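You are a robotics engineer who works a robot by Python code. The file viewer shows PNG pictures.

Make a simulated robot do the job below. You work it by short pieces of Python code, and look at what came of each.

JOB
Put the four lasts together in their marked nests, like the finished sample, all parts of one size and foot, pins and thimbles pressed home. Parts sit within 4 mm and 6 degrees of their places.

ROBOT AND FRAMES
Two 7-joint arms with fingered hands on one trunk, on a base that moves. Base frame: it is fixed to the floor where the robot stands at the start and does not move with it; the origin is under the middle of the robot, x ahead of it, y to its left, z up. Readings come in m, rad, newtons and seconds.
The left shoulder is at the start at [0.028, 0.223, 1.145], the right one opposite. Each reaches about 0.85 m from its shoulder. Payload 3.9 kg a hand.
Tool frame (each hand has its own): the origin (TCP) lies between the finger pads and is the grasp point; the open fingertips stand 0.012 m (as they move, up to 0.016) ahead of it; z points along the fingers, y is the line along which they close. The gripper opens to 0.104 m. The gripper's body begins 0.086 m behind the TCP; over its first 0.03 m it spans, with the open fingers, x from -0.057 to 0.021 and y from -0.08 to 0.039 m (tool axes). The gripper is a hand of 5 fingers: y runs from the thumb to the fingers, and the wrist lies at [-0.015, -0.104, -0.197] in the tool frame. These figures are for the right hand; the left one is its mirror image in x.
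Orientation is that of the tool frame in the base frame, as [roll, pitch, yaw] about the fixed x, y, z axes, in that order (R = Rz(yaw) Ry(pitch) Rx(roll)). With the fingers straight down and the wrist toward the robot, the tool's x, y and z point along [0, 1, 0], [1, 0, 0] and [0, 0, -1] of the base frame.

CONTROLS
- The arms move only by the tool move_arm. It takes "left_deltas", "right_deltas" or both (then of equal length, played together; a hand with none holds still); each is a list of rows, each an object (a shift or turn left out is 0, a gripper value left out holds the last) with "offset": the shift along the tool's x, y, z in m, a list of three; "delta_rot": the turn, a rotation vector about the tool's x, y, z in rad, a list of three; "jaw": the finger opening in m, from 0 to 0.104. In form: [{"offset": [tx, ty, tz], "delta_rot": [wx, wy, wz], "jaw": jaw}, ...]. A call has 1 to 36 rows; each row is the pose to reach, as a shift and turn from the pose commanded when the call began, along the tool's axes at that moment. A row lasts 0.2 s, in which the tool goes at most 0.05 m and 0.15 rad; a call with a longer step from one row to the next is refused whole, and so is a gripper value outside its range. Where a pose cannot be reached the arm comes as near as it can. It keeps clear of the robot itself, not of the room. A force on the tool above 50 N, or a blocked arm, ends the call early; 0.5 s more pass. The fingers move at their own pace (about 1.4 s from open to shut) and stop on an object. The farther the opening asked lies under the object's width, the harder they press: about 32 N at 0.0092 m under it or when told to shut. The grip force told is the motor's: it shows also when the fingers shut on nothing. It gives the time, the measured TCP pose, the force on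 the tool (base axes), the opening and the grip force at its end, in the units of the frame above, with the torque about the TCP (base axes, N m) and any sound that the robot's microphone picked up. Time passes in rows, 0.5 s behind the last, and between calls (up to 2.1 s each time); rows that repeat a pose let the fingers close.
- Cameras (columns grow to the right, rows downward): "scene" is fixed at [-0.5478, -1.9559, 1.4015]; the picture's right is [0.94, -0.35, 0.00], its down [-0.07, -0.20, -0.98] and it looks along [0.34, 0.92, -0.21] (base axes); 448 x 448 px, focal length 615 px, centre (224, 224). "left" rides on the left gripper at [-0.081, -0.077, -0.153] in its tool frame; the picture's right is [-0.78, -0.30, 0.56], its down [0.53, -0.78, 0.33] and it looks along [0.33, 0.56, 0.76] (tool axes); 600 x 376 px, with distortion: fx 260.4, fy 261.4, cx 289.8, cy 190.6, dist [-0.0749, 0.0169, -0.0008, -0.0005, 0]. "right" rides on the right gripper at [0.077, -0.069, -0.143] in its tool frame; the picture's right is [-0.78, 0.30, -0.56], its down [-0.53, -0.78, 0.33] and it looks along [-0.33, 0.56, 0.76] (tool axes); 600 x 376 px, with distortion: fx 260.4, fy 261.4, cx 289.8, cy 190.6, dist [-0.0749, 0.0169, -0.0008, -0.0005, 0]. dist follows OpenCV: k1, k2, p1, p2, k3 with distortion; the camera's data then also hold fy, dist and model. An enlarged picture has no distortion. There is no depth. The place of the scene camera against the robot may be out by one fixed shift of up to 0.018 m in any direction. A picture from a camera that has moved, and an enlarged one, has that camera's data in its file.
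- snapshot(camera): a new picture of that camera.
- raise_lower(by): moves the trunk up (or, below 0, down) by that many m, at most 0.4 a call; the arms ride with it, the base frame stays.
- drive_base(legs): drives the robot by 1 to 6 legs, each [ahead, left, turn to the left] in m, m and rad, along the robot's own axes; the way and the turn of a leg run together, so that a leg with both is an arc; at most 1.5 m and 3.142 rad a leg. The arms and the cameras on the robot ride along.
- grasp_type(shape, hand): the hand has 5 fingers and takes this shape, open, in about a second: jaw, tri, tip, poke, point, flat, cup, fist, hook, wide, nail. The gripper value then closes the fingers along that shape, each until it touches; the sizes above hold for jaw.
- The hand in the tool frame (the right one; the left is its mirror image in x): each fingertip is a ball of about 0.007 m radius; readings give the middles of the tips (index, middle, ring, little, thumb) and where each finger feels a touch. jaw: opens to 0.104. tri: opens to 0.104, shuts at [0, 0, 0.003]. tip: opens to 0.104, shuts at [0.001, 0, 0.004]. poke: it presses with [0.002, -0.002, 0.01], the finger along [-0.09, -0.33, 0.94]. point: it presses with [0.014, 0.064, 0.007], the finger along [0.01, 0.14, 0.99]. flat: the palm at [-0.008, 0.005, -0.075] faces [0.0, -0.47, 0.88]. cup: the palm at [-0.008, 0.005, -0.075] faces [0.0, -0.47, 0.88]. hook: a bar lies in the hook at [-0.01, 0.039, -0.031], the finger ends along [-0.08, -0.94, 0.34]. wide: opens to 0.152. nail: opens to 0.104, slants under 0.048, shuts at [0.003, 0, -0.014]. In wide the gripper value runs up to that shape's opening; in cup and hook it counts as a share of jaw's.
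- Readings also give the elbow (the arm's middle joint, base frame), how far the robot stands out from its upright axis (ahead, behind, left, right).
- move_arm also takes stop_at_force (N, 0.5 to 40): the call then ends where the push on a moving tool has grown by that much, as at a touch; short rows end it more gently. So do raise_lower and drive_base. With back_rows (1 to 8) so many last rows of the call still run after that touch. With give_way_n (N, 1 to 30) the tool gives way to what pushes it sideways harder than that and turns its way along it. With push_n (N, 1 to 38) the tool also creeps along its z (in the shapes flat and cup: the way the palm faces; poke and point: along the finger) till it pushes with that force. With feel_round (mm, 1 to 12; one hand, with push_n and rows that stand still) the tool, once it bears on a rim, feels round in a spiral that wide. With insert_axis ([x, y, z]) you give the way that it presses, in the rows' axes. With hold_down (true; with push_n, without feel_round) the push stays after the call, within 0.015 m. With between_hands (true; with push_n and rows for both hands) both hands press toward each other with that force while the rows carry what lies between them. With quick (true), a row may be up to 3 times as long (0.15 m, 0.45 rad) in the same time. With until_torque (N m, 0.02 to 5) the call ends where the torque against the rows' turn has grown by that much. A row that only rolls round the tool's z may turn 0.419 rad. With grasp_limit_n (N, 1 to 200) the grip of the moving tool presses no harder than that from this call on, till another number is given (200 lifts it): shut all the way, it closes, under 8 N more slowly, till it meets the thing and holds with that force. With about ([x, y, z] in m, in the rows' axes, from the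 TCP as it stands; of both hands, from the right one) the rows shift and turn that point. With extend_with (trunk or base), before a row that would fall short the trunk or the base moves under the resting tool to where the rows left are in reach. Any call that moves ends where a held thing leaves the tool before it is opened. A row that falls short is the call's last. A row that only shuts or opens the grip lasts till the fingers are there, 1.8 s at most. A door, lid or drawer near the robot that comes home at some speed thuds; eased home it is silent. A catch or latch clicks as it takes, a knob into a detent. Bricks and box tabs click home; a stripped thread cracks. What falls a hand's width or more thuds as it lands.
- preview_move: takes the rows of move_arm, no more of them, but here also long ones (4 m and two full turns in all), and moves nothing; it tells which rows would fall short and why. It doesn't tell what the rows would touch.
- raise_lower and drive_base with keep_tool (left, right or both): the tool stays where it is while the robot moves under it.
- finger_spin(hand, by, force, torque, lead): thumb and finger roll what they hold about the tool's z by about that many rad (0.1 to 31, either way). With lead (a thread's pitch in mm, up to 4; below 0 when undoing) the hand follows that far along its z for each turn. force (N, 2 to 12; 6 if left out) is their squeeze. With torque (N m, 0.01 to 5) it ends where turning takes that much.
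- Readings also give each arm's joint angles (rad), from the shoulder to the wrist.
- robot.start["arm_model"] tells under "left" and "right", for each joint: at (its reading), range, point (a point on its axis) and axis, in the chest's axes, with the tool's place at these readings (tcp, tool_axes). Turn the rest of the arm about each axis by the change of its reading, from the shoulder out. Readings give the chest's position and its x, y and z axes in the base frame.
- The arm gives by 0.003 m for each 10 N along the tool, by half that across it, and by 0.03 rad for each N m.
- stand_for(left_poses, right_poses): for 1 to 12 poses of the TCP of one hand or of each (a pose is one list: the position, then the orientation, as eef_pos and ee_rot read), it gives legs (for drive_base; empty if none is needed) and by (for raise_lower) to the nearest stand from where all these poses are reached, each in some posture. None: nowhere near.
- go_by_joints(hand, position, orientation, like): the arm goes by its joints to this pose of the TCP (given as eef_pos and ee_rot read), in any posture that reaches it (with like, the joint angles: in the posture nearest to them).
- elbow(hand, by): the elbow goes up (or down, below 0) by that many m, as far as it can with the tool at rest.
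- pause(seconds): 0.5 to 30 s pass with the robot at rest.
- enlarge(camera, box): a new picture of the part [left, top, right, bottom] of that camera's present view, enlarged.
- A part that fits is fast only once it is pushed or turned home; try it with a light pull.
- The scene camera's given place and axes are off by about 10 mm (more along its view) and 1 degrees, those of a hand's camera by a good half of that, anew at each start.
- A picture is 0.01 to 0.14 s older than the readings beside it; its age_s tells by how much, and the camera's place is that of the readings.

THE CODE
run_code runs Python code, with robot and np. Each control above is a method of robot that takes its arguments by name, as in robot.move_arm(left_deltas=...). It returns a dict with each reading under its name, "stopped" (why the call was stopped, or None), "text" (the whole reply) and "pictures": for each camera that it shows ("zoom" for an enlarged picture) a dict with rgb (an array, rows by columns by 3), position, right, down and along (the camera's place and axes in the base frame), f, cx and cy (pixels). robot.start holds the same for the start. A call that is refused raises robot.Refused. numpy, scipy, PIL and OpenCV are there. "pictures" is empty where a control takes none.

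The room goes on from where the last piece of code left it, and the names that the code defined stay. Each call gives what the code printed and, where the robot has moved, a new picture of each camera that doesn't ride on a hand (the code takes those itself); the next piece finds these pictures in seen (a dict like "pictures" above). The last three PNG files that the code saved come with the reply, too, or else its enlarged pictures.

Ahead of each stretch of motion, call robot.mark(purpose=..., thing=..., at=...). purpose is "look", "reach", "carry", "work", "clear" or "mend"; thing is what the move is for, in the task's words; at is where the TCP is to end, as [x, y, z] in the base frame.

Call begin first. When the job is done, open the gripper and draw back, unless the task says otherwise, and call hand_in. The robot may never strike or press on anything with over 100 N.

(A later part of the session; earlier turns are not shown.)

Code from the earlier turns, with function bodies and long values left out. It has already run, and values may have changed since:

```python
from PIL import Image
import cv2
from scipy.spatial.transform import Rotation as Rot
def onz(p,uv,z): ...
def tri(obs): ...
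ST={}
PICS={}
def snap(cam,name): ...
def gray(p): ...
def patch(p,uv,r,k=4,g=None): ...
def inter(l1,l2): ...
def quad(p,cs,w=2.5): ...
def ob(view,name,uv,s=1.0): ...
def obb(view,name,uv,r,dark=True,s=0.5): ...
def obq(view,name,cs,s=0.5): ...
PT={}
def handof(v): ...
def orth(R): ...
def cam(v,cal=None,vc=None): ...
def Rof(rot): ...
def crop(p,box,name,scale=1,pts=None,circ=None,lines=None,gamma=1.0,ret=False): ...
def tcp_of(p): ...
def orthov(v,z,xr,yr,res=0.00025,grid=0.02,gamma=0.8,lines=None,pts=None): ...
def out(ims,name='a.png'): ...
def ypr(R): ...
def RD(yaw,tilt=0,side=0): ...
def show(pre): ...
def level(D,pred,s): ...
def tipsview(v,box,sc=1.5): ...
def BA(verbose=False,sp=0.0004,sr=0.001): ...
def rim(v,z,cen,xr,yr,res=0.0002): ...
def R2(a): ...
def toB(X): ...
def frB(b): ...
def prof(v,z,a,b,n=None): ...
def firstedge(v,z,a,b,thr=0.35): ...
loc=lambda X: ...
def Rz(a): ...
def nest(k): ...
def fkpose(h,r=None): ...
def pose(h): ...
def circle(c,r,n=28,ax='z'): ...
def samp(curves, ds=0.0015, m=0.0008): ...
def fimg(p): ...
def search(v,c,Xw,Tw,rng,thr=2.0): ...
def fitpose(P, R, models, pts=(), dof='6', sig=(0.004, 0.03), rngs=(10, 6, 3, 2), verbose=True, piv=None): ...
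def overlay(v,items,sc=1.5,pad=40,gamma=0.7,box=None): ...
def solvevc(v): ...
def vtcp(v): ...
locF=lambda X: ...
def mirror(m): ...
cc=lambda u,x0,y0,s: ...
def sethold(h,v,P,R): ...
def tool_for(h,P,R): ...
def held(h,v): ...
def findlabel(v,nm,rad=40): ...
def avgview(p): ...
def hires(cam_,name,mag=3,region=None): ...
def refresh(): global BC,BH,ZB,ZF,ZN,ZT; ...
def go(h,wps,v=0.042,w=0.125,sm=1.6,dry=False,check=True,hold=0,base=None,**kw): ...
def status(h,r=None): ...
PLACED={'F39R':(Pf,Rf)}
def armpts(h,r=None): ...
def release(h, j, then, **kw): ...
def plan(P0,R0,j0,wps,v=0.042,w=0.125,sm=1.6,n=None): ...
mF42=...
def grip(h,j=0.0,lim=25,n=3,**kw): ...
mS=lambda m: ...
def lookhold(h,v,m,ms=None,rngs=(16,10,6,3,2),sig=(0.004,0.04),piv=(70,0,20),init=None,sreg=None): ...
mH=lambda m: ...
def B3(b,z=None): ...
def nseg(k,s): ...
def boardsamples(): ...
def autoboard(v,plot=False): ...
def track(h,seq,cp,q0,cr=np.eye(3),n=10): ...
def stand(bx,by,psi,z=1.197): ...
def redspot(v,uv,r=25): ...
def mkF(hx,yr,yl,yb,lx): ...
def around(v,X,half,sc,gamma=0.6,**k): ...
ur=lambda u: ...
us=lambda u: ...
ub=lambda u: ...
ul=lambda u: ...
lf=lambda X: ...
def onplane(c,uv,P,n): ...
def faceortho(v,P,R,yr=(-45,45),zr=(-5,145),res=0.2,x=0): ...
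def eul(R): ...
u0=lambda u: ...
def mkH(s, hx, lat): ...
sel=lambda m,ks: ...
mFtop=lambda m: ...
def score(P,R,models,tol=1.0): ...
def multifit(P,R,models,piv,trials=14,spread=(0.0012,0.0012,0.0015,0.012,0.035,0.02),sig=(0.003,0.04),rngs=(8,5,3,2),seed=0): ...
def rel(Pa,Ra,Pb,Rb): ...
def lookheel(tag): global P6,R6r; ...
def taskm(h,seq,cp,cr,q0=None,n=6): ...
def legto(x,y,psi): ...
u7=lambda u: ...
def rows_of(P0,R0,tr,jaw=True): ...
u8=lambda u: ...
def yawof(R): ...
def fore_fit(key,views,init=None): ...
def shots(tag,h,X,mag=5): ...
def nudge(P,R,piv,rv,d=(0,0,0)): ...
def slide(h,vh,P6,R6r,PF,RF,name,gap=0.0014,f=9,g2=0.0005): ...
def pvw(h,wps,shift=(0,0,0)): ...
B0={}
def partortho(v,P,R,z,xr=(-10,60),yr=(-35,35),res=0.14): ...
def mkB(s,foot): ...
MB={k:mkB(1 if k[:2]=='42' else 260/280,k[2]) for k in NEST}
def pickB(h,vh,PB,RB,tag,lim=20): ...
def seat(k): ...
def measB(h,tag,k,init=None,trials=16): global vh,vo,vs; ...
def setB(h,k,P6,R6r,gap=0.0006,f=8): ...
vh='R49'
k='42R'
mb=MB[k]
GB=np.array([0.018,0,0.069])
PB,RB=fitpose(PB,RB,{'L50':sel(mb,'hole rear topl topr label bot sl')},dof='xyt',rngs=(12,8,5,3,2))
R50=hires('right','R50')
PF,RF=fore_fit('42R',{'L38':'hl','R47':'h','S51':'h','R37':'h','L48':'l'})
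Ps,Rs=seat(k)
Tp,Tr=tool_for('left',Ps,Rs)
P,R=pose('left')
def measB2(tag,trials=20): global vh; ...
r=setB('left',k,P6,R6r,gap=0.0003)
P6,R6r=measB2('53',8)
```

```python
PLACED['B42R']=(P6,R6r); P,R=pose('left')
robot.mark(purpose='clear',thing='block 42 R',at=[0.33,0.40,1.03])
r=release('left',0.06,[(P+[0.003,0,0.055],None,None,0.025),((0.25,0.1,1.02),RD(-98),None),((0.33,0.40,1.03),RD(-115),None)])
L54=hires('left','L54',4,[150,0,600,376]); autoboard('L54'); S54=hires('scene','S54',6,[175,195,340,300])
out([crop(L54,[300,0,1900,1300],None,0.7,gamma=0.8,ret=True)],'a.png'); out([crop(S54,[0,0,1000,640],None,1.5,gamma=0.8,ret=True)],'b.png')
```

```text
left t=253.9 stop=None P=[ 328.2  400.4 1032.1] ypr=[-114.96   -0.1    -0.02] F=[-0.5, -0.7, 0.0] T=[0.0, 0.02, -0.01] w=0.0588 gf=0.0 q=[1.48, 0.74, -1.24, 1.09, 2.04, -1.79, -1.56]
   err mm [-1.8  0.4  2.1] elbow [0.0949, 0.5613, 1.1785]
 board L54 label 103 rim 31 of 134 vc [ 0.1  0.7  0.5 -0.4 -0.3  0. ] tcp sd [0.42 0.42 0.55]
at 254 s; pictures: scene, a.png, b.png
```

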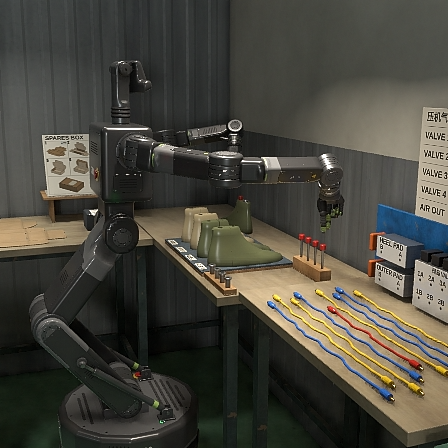

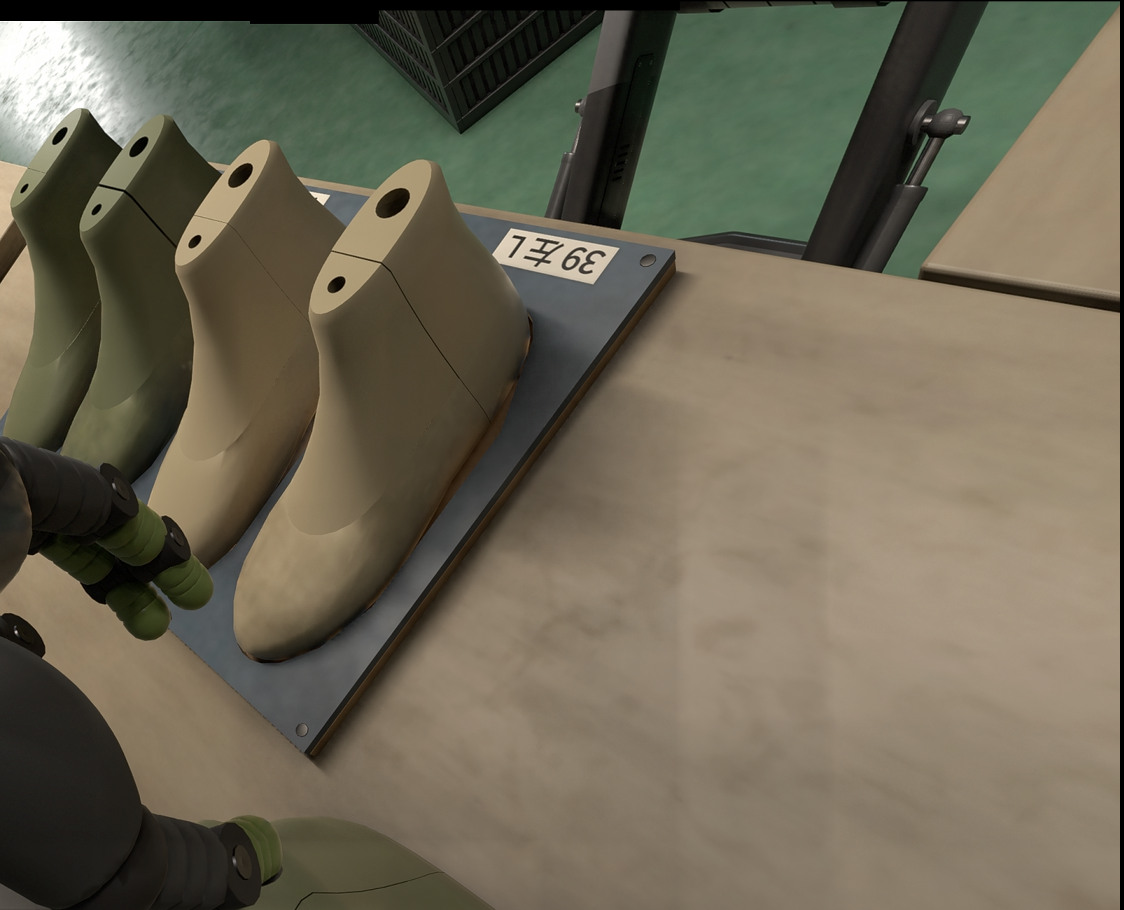

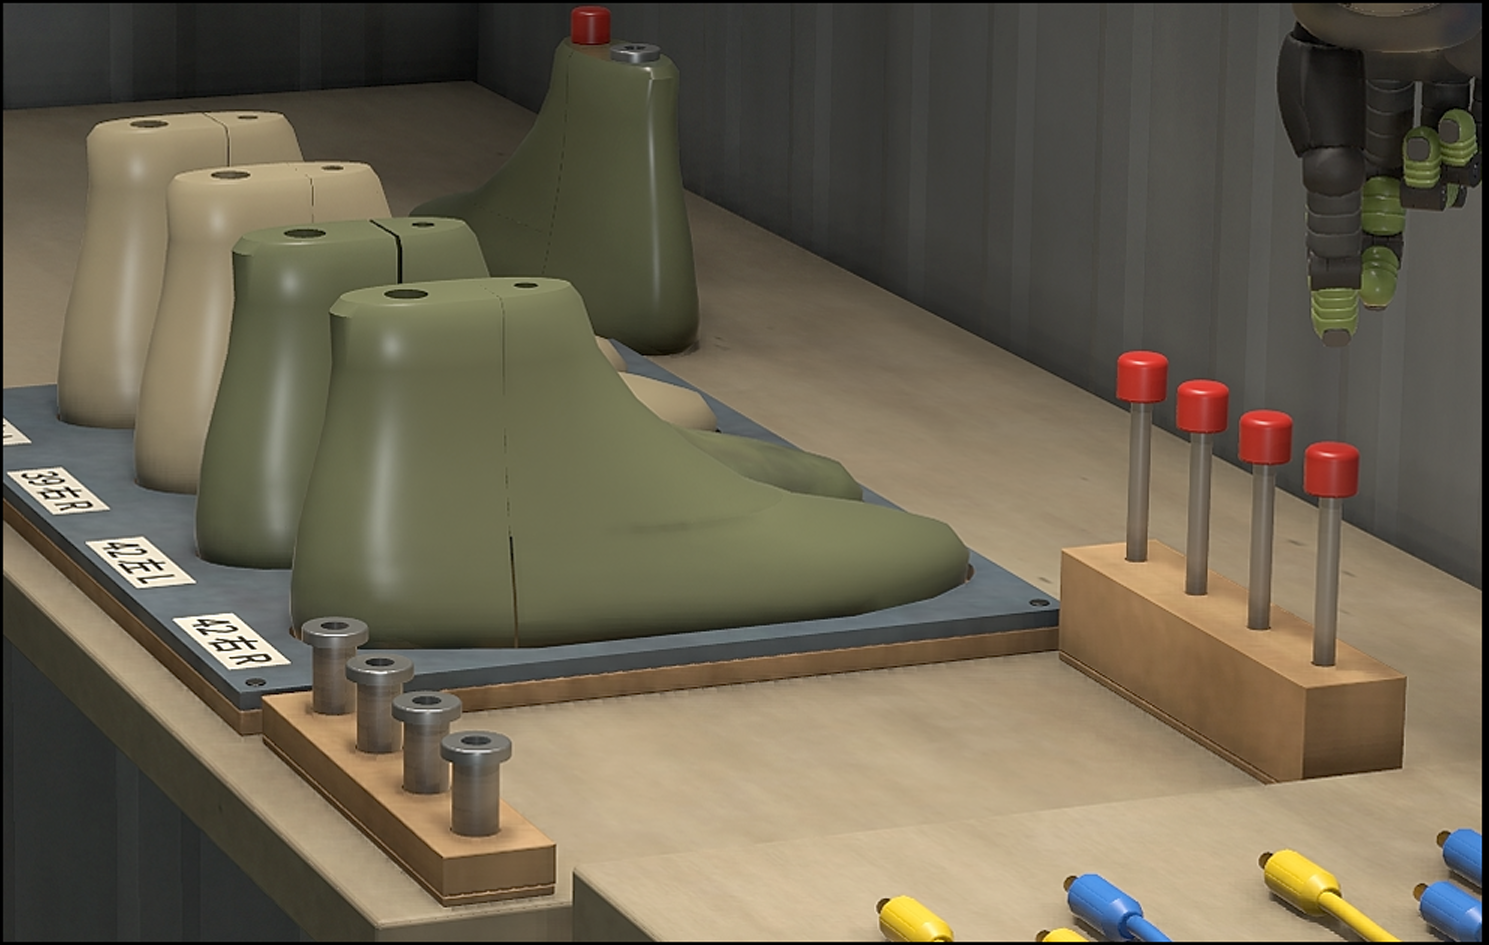

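```python
import inspect
hires('right','R55'); autoboard('R55')
print(PICS['R55']['rgb'].shape, PICS['L54']['rgb'].shape, PICS['S54']['rgb'].shape)
Image.fromarray(PICS['R55']['rgb']).save('a.png')
Image.fromarray(PICS['L54']['rgb']).save('b.png')
Image.fromarray(PICS['S54']['rgb']).save('c.png')
```

```text
 board R55 label 0 rim 29 of 29 vc [ 0.1 -0.3 -0.1  0.2 -0.   0.3] tcp sd [0.83 0.53 0.71]
(1233, 1966, 3) (1642, 1962, 3) (630, 990, 3)
at 254 s; pictures: a.png, b.png, c.png
```

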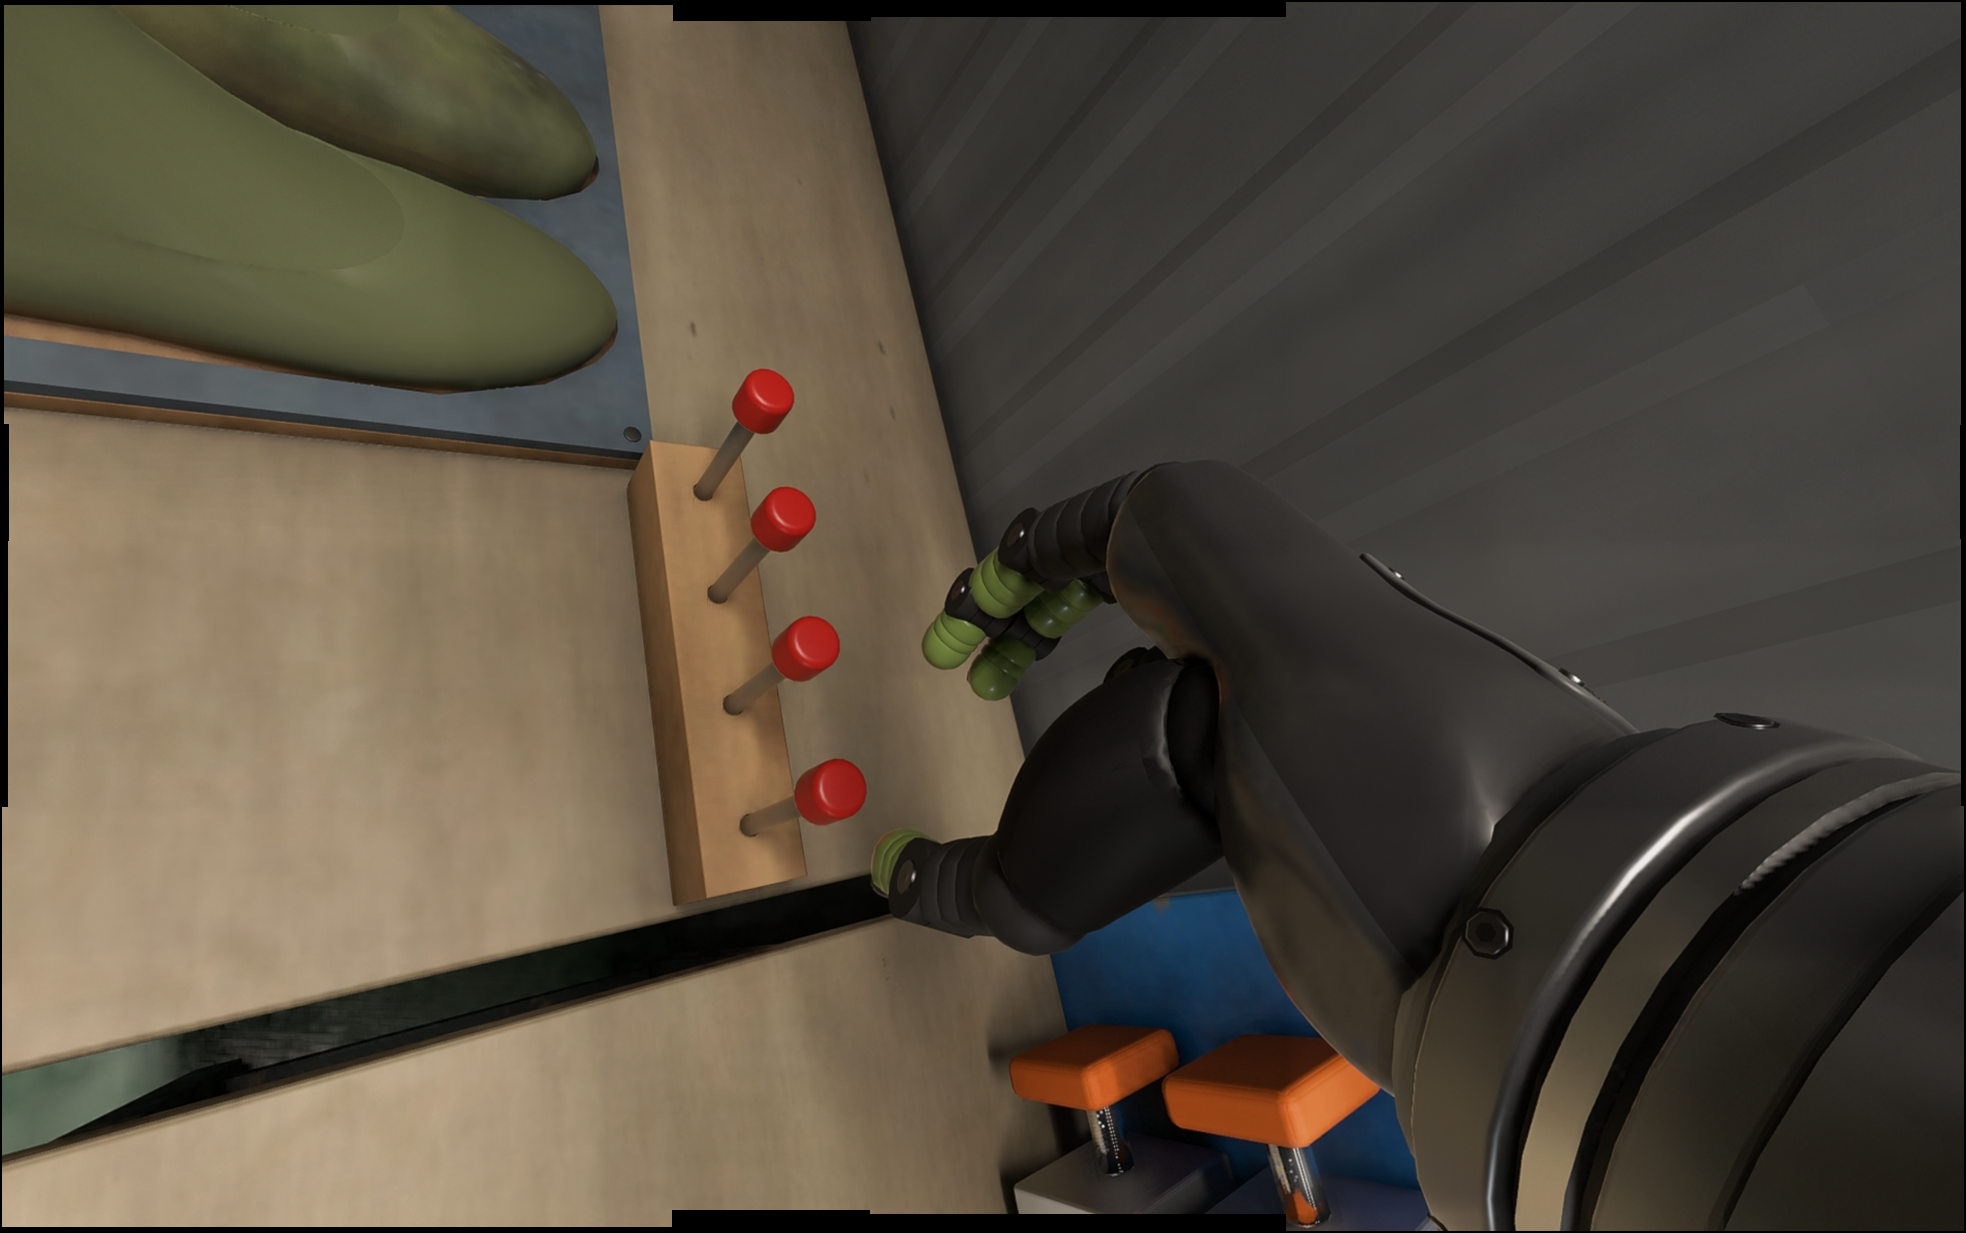

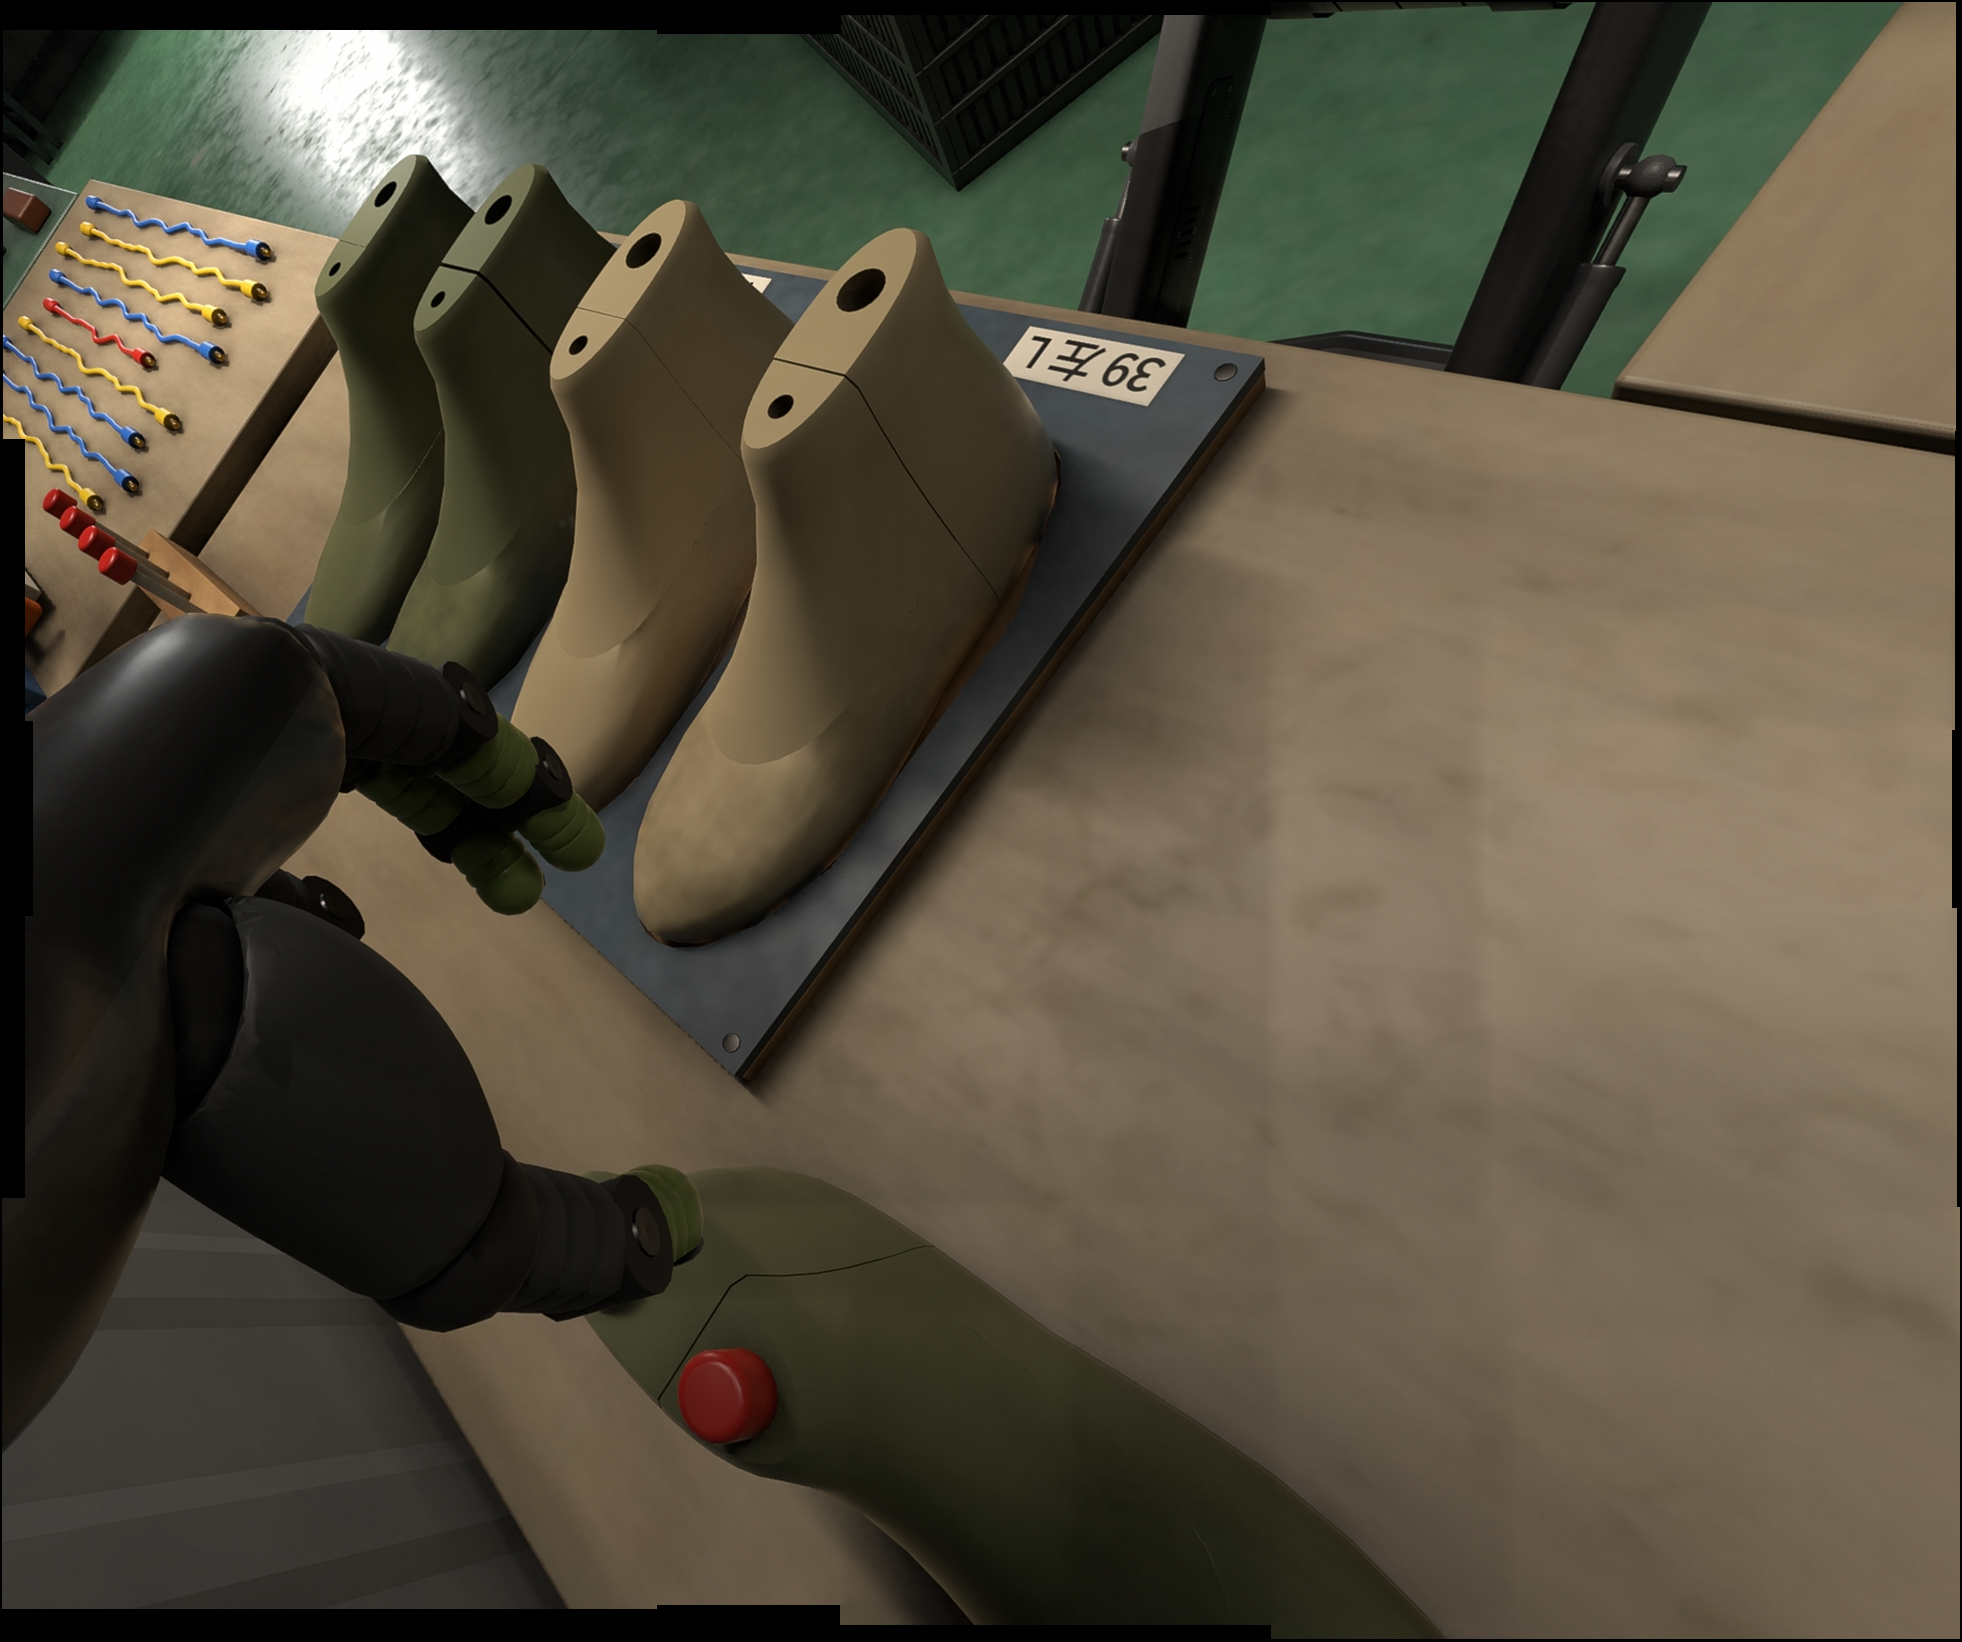

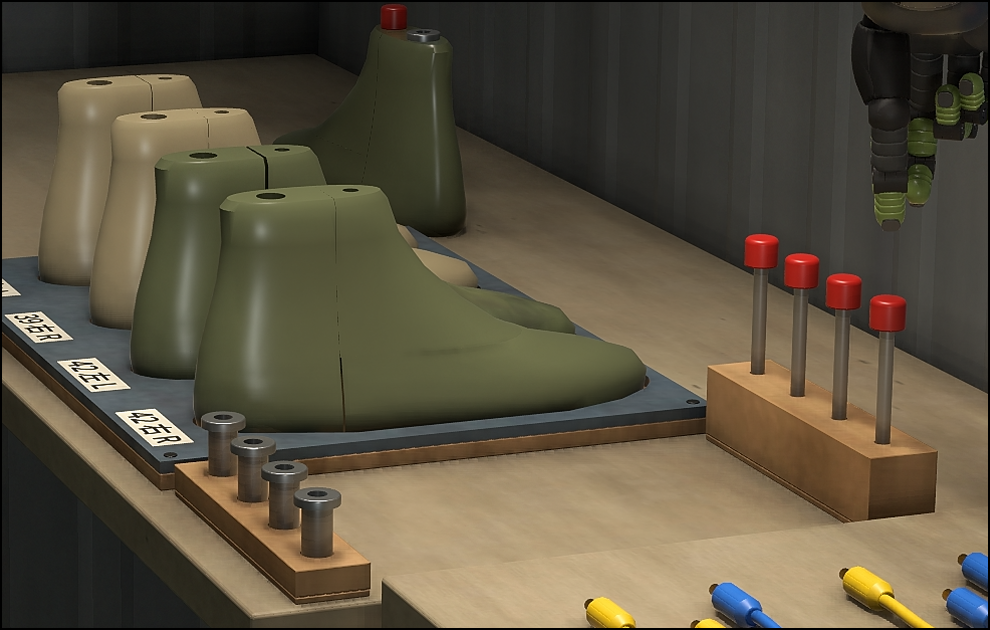

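```python
Lp={'39L':((780,406),11,(861,289),21),'39R':((578,345),9,(643,250),16),'42L':((437,299),7,(498,210),13),'42R':((335,269),6,(385,194),11)}
Sp={'39L':((165,78),4,(98,82),7),'39R':((221,112),4,(152,117),7),'42L':((282,149),4,(203,155),7),'42R':((350,190),4,(270,196),7)}
cL=cam('L54'); cS=cam('S54')
def darkell(p,uv,R,frac=0.5):
    k=4; g=patch(p,uv,R,k); g=cv2.GaussianBlur(g,(0,0),1.2); c=int(R*k)
    cen=g[c-k:c+k+1,c-k:c+k+1].mean(); o=np.percentile(g,75); m=(g<cen+(o-cen)*frac).astype(np.uint8)
    n,lab=cv2.connectedComponents(m); m=(lab==lab[c,c]).astype(np.uint8)
    cs=max(cv2.findContours(m,cv2.RETR_EXTERNAL,cv2.CHAIN_APPROX_NONE)[0],key=len)[:,0].astype(np.float32)
    e=cv2.fitEllipse(cs); return np.array(e[0])/k+np.array(uv)-R, np.array(e[1])/k, cs/k+np.array(uv)-R
HP={};HT={}
for k in Lp:
    for nm,D,i in(('pin',HP,0),('th',HT,2)):
        a,ea,_=darkell(PICS['L54'],Lp[k][i],Lp[k][i+1]*1.7); b,eb,_=darkell(PICS['S54'],Sp[k][i],Sp[k][i+1]*2.6)
        X,res=tri([(cL,a),(cS,b)]); D[k]=X
        print(k,nm,(X*1000).round(1),res,'L@z',(onz(cL,a,0.9437)*1000).round(1),ea.round(1),eb.round(1))
print({k:(v[0]*1000).round(1) for k,v in PLACED.items()})
```

```text
39L pin [162.7 260.3 943.8] [0.0, 0.0] L@z [162.7 260.3 943.7] [17.9 29.5] [ 2.2 15.8]
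39L th [117.8 259.5 943.9] [0.0, 0.0] L@z [117.6 259.4 943.7] [32.1 56.2] [ 4.5 24.6]
39R pin [162.2 145.9 943.8] [0.0001, 0.0001] L@z [162.2 145.7 943.7] [12.  23.2] [ 2.8 14.2]
39R th [117.6 145.6 943.8] [0.0001, 0.0001] L@z [117.6 145.4 943.7] [22.1 44.1] [ 5.  26.6]
42L pin [160.   29.9 943.8] [0.0003, 0.0003] L@z [160.2  29.7 943.7] [ 8.4 19.4] [ 3.  14.9]
42L th [110.4  29.3 943.8] [0.0002, 0.0002] L@z [110.4  29.  943.7] [15.7 36.4] [ 5.8 28.1]
42R pin [159.9 -83.7 943.8] [0.0003, 0.0003] L@z [160.1 -84.2 943.7] [ 6.  16.3] [ 3.1 15.7]
42R th [112.  -83.5 943.9] [0.0003, 0.0003] L@z [112.1 -84.2 943.7] [11.7 31. ] [ 6.1 29.4]
{'F39R': array([147.6, 146.9, 808.5]), 'F42R': array([144.2, -83.4, 808.5]), 'F39L': array([147.2, 260.6, 808.5]), 'H42R': array([143.3, -85. , 808.9]), 'H39R': array([147.3, 145.9, 809.9]), 'F42L': array([143.2,  30.2, 808.5]), 'H39L': array([147. , 260.7, 809.9]), 'H42L': array([141.9,  30.3, 808.8]), 'B39L': array([147.1, 261. , 854.9]), 'B42L': array([143.8,  30.6, 854.8]), 'B39R': array([146.6, 144.9, 856.3]), 'B42R': array([143. , -84.2, 854.9])}
at 254 s; pictures: none, as the robot has not moved
```

```python
hires('scene','S55',6,[295,225,345,295])
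def sil(v,P,R,r,z0,z1,n=6):
    c=R.T@(cam(v)['position']-P)*1000; d=np.hypot(c[0],c[1]); a=np.arctan2(c[1],c[0]); b=np.arccos(r/d)
    return [np.array([[r*np.cos(a+s*b),r*np.sin(a+s*b),z] for z in np.linspace(z0,z1,n)]) for s in(1,-1)]
def arc(v,P,R,r,z,near=True,half=70,n=12):
    c=R.T@(cam(v)['position']-P)*1000; a=np.arctan2(c[1],c[0])+(0 if near else np.pi); t=a+np.radians(np.linspace(-half,half,n))
    return np.c_[r*np.cos(t),r*np.sin(t),np.full(n,z)]
I3=np.eye(3)
def pinm(v,P,R,rh=9.5,hh=18,rs=4,L=80):
    return sil(v,P,R,rh,-3,-hh+2)+sil(v,P,R,rs,-hh-6,-L)+[arc(v,P,R,rh-1.2,-0.3,False),arc(v,P,R,rh-0.3,-hh+0.5,True)]
ims=[overlay(v,[(PT['pin4'],I3,pinm(v,PT['pin4'],I3))],sc,pad=25) for v,sc in(('R55',5),('S55',5),('L54',5))]
out(ims)
```

```text
at 254 s; pictures: none, as the robot has not moved
```

View /tmp/a.png

```text
The path /tmp/a.png does not exist. Please provide a valid path.
```

```python
import os; print(os.getcwd()); out(ims,'d.png'); print([i.shape for i in ims])
```

```text
/workdir/runs/start0
[(625, 850, 3), (1000, 440, 3), (625, 785, 3)]
at 254 s; pictures: none, as the robot has not moved
```

```python
out(ims[:2],'a.png')
```

```text
at 254 s; pictures: a.png
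```

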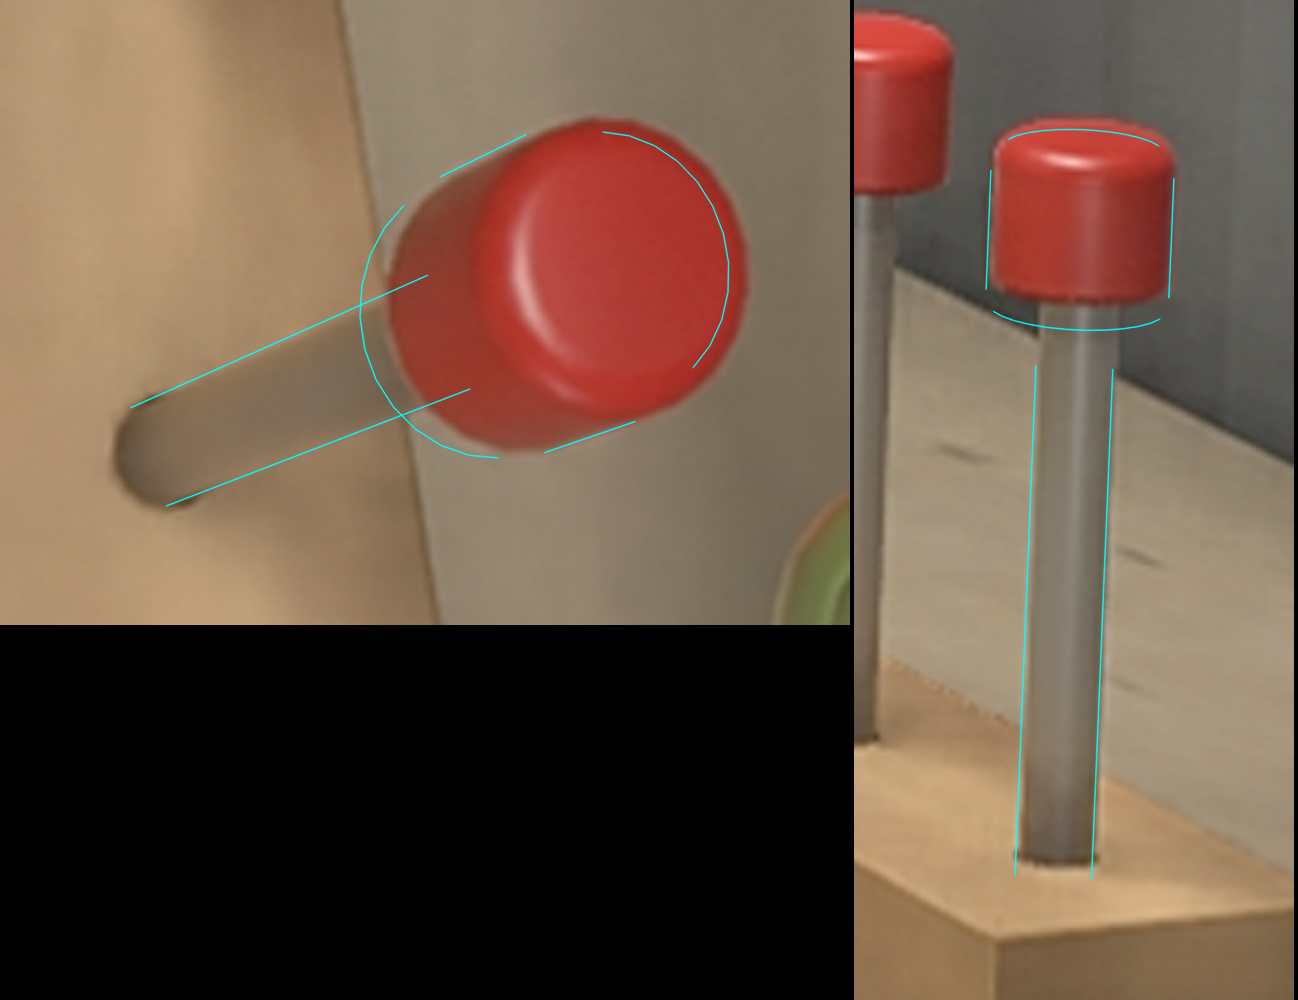

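```python
def pinm(v,P,R,rh=9.2,hh=16,rs=4,L=72,top=True,s0=None):
    c=R.T@(cam(v)['position']-P)*1000; el=np.arctan2(c[2],np.hypot(c[0],c[1])); f=2.2
    s0=hh+2+(rh)*max(0,np.tan(el)) if s0 is None else s0
    m=sil(v,P,R,rh,-3,-hh+2)+sil(v,P,R,rs,-s0,-L)+[arc(v,P,R,rh-0.2,-hh+0.3,True,55)]
    if top: m+=[arc(v,P,R,rh-f+f*np.sin(el),-f+f*np.cos(el),False,50)]
    return m
PIN={}
for k in ['pin4','pin3','pin2','pin1']:
    P=PT[k]+[0,0,0.001]; R=I3
    P,R=fitpose(P,R,{v:pinm(v,P,R) for v in('R55','S55')},sig=(0.002,0.002,0.002,0.02,0.02,1e-5),rngs=(4,3,2)); PIN[k]=(P,R)
ims=[overlay(v,[(P,R,pinm(v,P,R)) for P,R in PIN.values()],sc,pad=25) for v,sc in(('R55',2.2),('S55',4))]
out(ims)
```

```text
pose [ 370.3 -323.2  921.8] rpy [-0.18  0.15 -0.  ] sd [0.19 0.16 0.22] [0.25 0.3  0.  ]
   R55 0:5/5(0.2) 1:5/5(-0.3) 2:7/20(-1.1) 3:20/20(0.3) 4:11/11(-0.0) 5:11/11(-0.2)
   S55 0:5/5(-0.2) 1:5/5(-0.8) 2:29/30(-0.2) 3:30/30(0.1) 4:11/11(-0.6) 5:11/11(-0.0)
 pose [ 370.2 -275.3  921.9] rpy [-0.27  0.23 -0.  ] sd [0.21 0.2  0.23] [0.37 0.36 0.  ]
   R55 0:5/5(0.4) 1:5/5(-0.1) 2:12/25(-0.6) 3:20/25(0.6) 4:11/11(-0.0) 5:11/11(-0.1)
   S55 0:5/5(-0.5) 1:5/5(-0.7) 2:29/30(-0.2) 3:30/30(0.1) 4:11/11(-0.2) 5:11/11(0.0)
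 pose [ 370.1 -227.5  922. ] rpy [-0.04  0.02 -0.  ] sd [0.22 0.26 0.25] [0.53 0.43 0.  ]
   R55 0:5/5(0.5) 1:5/5(-0.2) 2:25/25(-0.3) 3:23/25(0.6) 4:11/11(0.0) 5:11/11(-0.0)
   S55 0:5/5(-0.4) 1:5/5(-0.4) 2:29/30(-0.2) 3:30/30(0.1) 4:11/11(-0.1) 5:11/11(0.1)
 pose [ 370.2 -179.6  921.9] rpy [-0.01  0.03 -0.  ] sd [0.23 0.32 0.27] [0.76 0.5  0.  ]
   R55 0:5/5(0.6) 1:5/5(-0.1) 2:25/25(-0.2) 3:25/25(0.5) 4:11/11(-0.0) 5:11/11(0.0)
   S55 0:5/5(-0.4) 1:5/5(-0.5) 2:30/30(-0.2) 3:30/30(0.1) 4:11/11(-0.5) 5:11/11(0.0)
at 254 s; pictures: a.png
```

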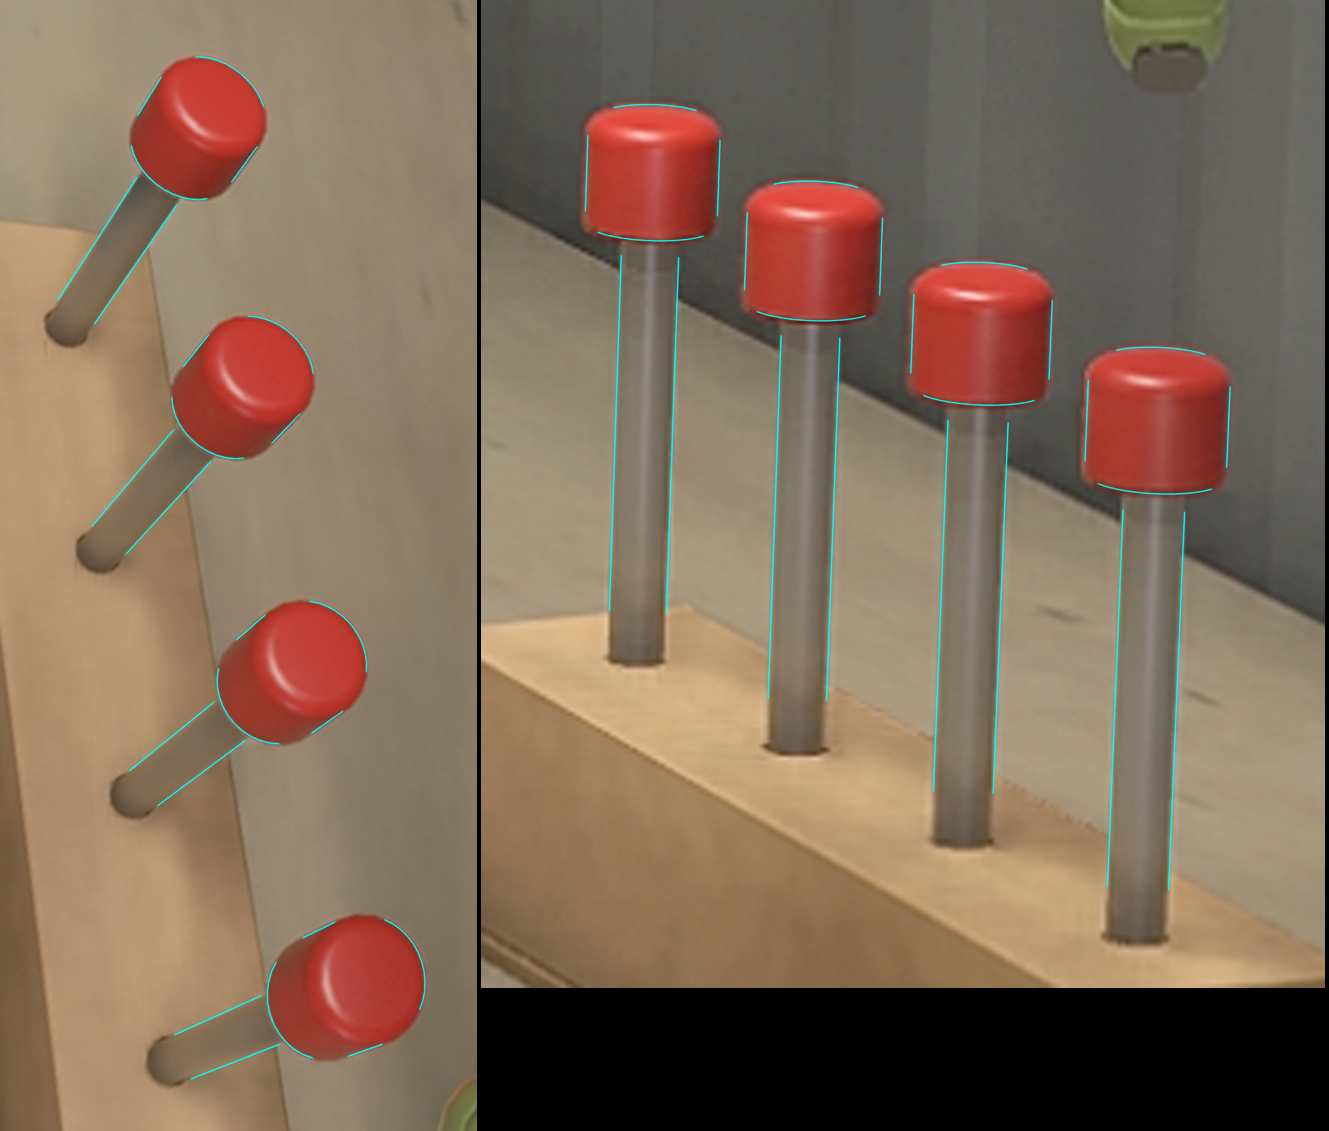

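```python
P,R=pose('right'); print(((np.array(ST['right_fingertips'])-P)@R*1000).round(1)); print(vtcp('R55')[0],ypr(vtcp('R55')[1]),P)
print(ST['text'])
for k in PICS:
    p=PICS[k]
    if p.get('hand')=='right' and 'tips' in p and k in ('R40','R44','R45','R46','R47','R48','R49','R50'):
        print(k,((p['tips']-p['tcp'])@Rot.from_euler('xyz',p['rot']).as_matrix()*1000).round(1).tolist())
for k in HP:
    print(k,pvw('right',[((0.3702,-0.3232,0.919),RD(55)),((0.3702,-0.3232,0.99),RD(55)),(HP[k]+[0,0,0.14],RD(55)),(HP[k]+[0,0,0.012],RD(55))]))
```

```text
[[ 498.8   83.8  975.8]
 [ 513.3   73.7  975.2]
 [ 504.5   33.6 1035.2]
 [ 514.    26.9 1041.1]
 [ 471.3   28.8  976.6]]
[ 0.3717 -0.3241  0.9784] [55.1735 -0.031   0.1397] [ 0.3718 -0.3244  0.9782]
clock: 253.9
left_eef_pos: [0.3284, 0.4004, 1.0322]
left_ee_rot: [3.141, 0.002, -0.437]
left_wrist_force: [-0.5, -0.7, 0.0]
left_wrist_torque: [0.0, 0.02, -0.01]
left_grip_width: 0.0588
left_gripper_force: 0.0
left_shape: tri
left_fingertips: [[-0.0078, 0.037, 0.0035], [0.0078, 0.0376, 0.004], [0.0249, -0.0066, -0.0547], [0.0361, -0.0089, -0.0614], [0.0003, -0.0375, 0.0036]]
left_joint angles: [1.475, 0.742, -1.237, 1.089, 2.035, -1.789, -1.559]
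left_elbow: [0.0949, 0.5613, 1.1785]
right_eef_pos: [0.3716, -0.3249, 0.9788]
right_ee_rot: [-3.141, -0.002, 2.533]
right_wrist_force: [-0.2, 0.7, -0.9]
right_wrist_torque: [0.0, 0.01, -0.01]
right_grip_width: 0.0447
right_gripper_force: 0.0
right_shape: tri
right_fingertips: [[0.0085, 0.0305, 0.0035], [-0.0091, 0.0305, 0.0041], [-0.0249, -0.0074, -0.0559], [-0.0366, -0.0074, -0.0618], [-0.0003, -0.0303, 0.0026]]
right_joint angles: [1.461, 1.051, -1.419, 0.939, 2.084, -1.274, -1.169]
right_elbow: [0.0257, -0.3653, 1.1821]
left joints allow a turn about the tool's z of: [1.396, -4.538]
trunk travel left (down, up): [-0.316, 0.076]
robot x, y, heading: [-0.1746, 0.1287, 0.004]
stands out: [0.617, 0.356, 0.501, 0.612]
chest position: [-0.1939, 0.1307, 1.2027]
chest axes: [[0.9997, 0.0028, -0.0234], [-0.0027, 1.0, 0.0007], [0.0234, -0.0007, 0.9997]]
R40 [[269.1, 227.9, 1026.3], [288.1, 229.6, 1025.3], [307.8, 186.9, 1086.9], [318.5, 186.8, 1092.4], [286.7, 153.3, 1027.6]]
R44 [[269.0, 226.6, 1024.8], [288.1, 228.2, 1023.8], [307.7, 185.5, 1085.4], [318.4, 185.3, 1090.9], [286.6, 151.9, 1026.1]]
R45 [[268.9, 226.5, 1024.9], [288.0, 228.2, 1023.9], [307.6, 185.5, 1085.5], [318.3, 185.3, 1091.0], [286.5, 151.9, 1026.2]]
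R46 [[201.3, -204.0, 927.0], [196.8, -221.3, 926.6], [150.9, -227.0, 987.3], [147.2, -237.1, 992.7], [127.8, -195.8, 928.4]]
R47 [[192.8, -202.7, 864.2], [185.4, -218.4, 865.1], [158.3, -229.5, 931.4], [154.3, -239.7, 936.3], [146.5, -199.7, 864.8]]
R48 [[164.5, -140.8, 951.3], [182.2, -143.6, 951.9], [198.0, -169.7, 1020.3], [209.7, -169.1, 1024.4], [171.0, -186.7, 951.4]]
R49 [[209.2, -140.4, 911.6], [227.9, -144.5, 909.8], [247.9, -169.3, 978.4], [259.8, -168.5, 981.8], [217.1, -186.5, 911.1]]
R50 [[499.2, 82.2, 976.8], [513.7, 72.2, 976.2], [504.9, 32.0, 1036.2], [514.5, 25.3, 1042.1], [471.7, 27.3, 977.6]]
39L every row is in reach
39R every row is in reach
42L every row is in reach
42R every row is in reach
at 254 s; pictures: scene
```

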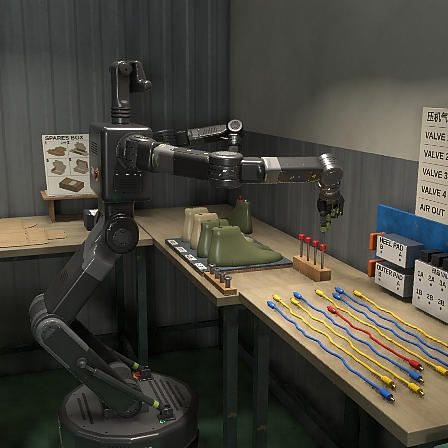

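```python
Rp=RD(55)
def pin_tcp(k,R=Rp): 
    P=PIN[k][0].copy(); P[2]=0.9219; return P+[0,0,-0.0065]-R@np.array([-0.0003,0.0010,0.0036])
T=pin_tcp('pin4'); print(T)
robot.mark(purpose='reach',thing='pin',at=T.tolist())
go('right',[(T+[0,0,0.025],Rp,0.035),(T,Rp,0.035,0.015)],base='R55',sm=1.0)
hires('right','R56'); autoboard('R56'); hires('scene','S56',6,[295,215,345,285])
print(vtcp('R56')[0]-T, ST['right_fingertips'])
P,R=PIN['pin4']
out([overlay('R56',[(P,R,pinm('R56',P,R))],2.5,pad=110),overlay('S56',[(P,R,pinm('S56',P,R))],3,pad=70)])
```

```text
[ 0.3695 -0.3239  0.919 ]
right t=255.2 stop=None P=[ 370.5 -322.2  919.3] ypr=[55.09 -0.08  0.08] F=[-0.5, -0.3, -0.3] T=[0.0, 0.0, -0.02] w=0.0352 gf=0.0 q=[1.33, 1.03, -1.39, 0.92, 2.11, -1.18, -1.24]
   err mm [1.  1.7 0.3] deg [0.11 0.02 0.09]
 board R56 label 0 rim 25 of 25 vc [ 0.1 -0.3 -0.1  0.1 -0.   0.3] tcp sd [0.83 0.56 0.67]
[0.001  0.002  0.0004] [[0.0079, 0.0248, 0.004], [-0.009, 0.0236, 0.0044], [-0.0251, -0.0064, -0.0557], [-0.0363, -0.0075, -0.0619], [-0.0003, -0.0248, 0.0033]]
at 255 s; pictures: scene, a.png
```

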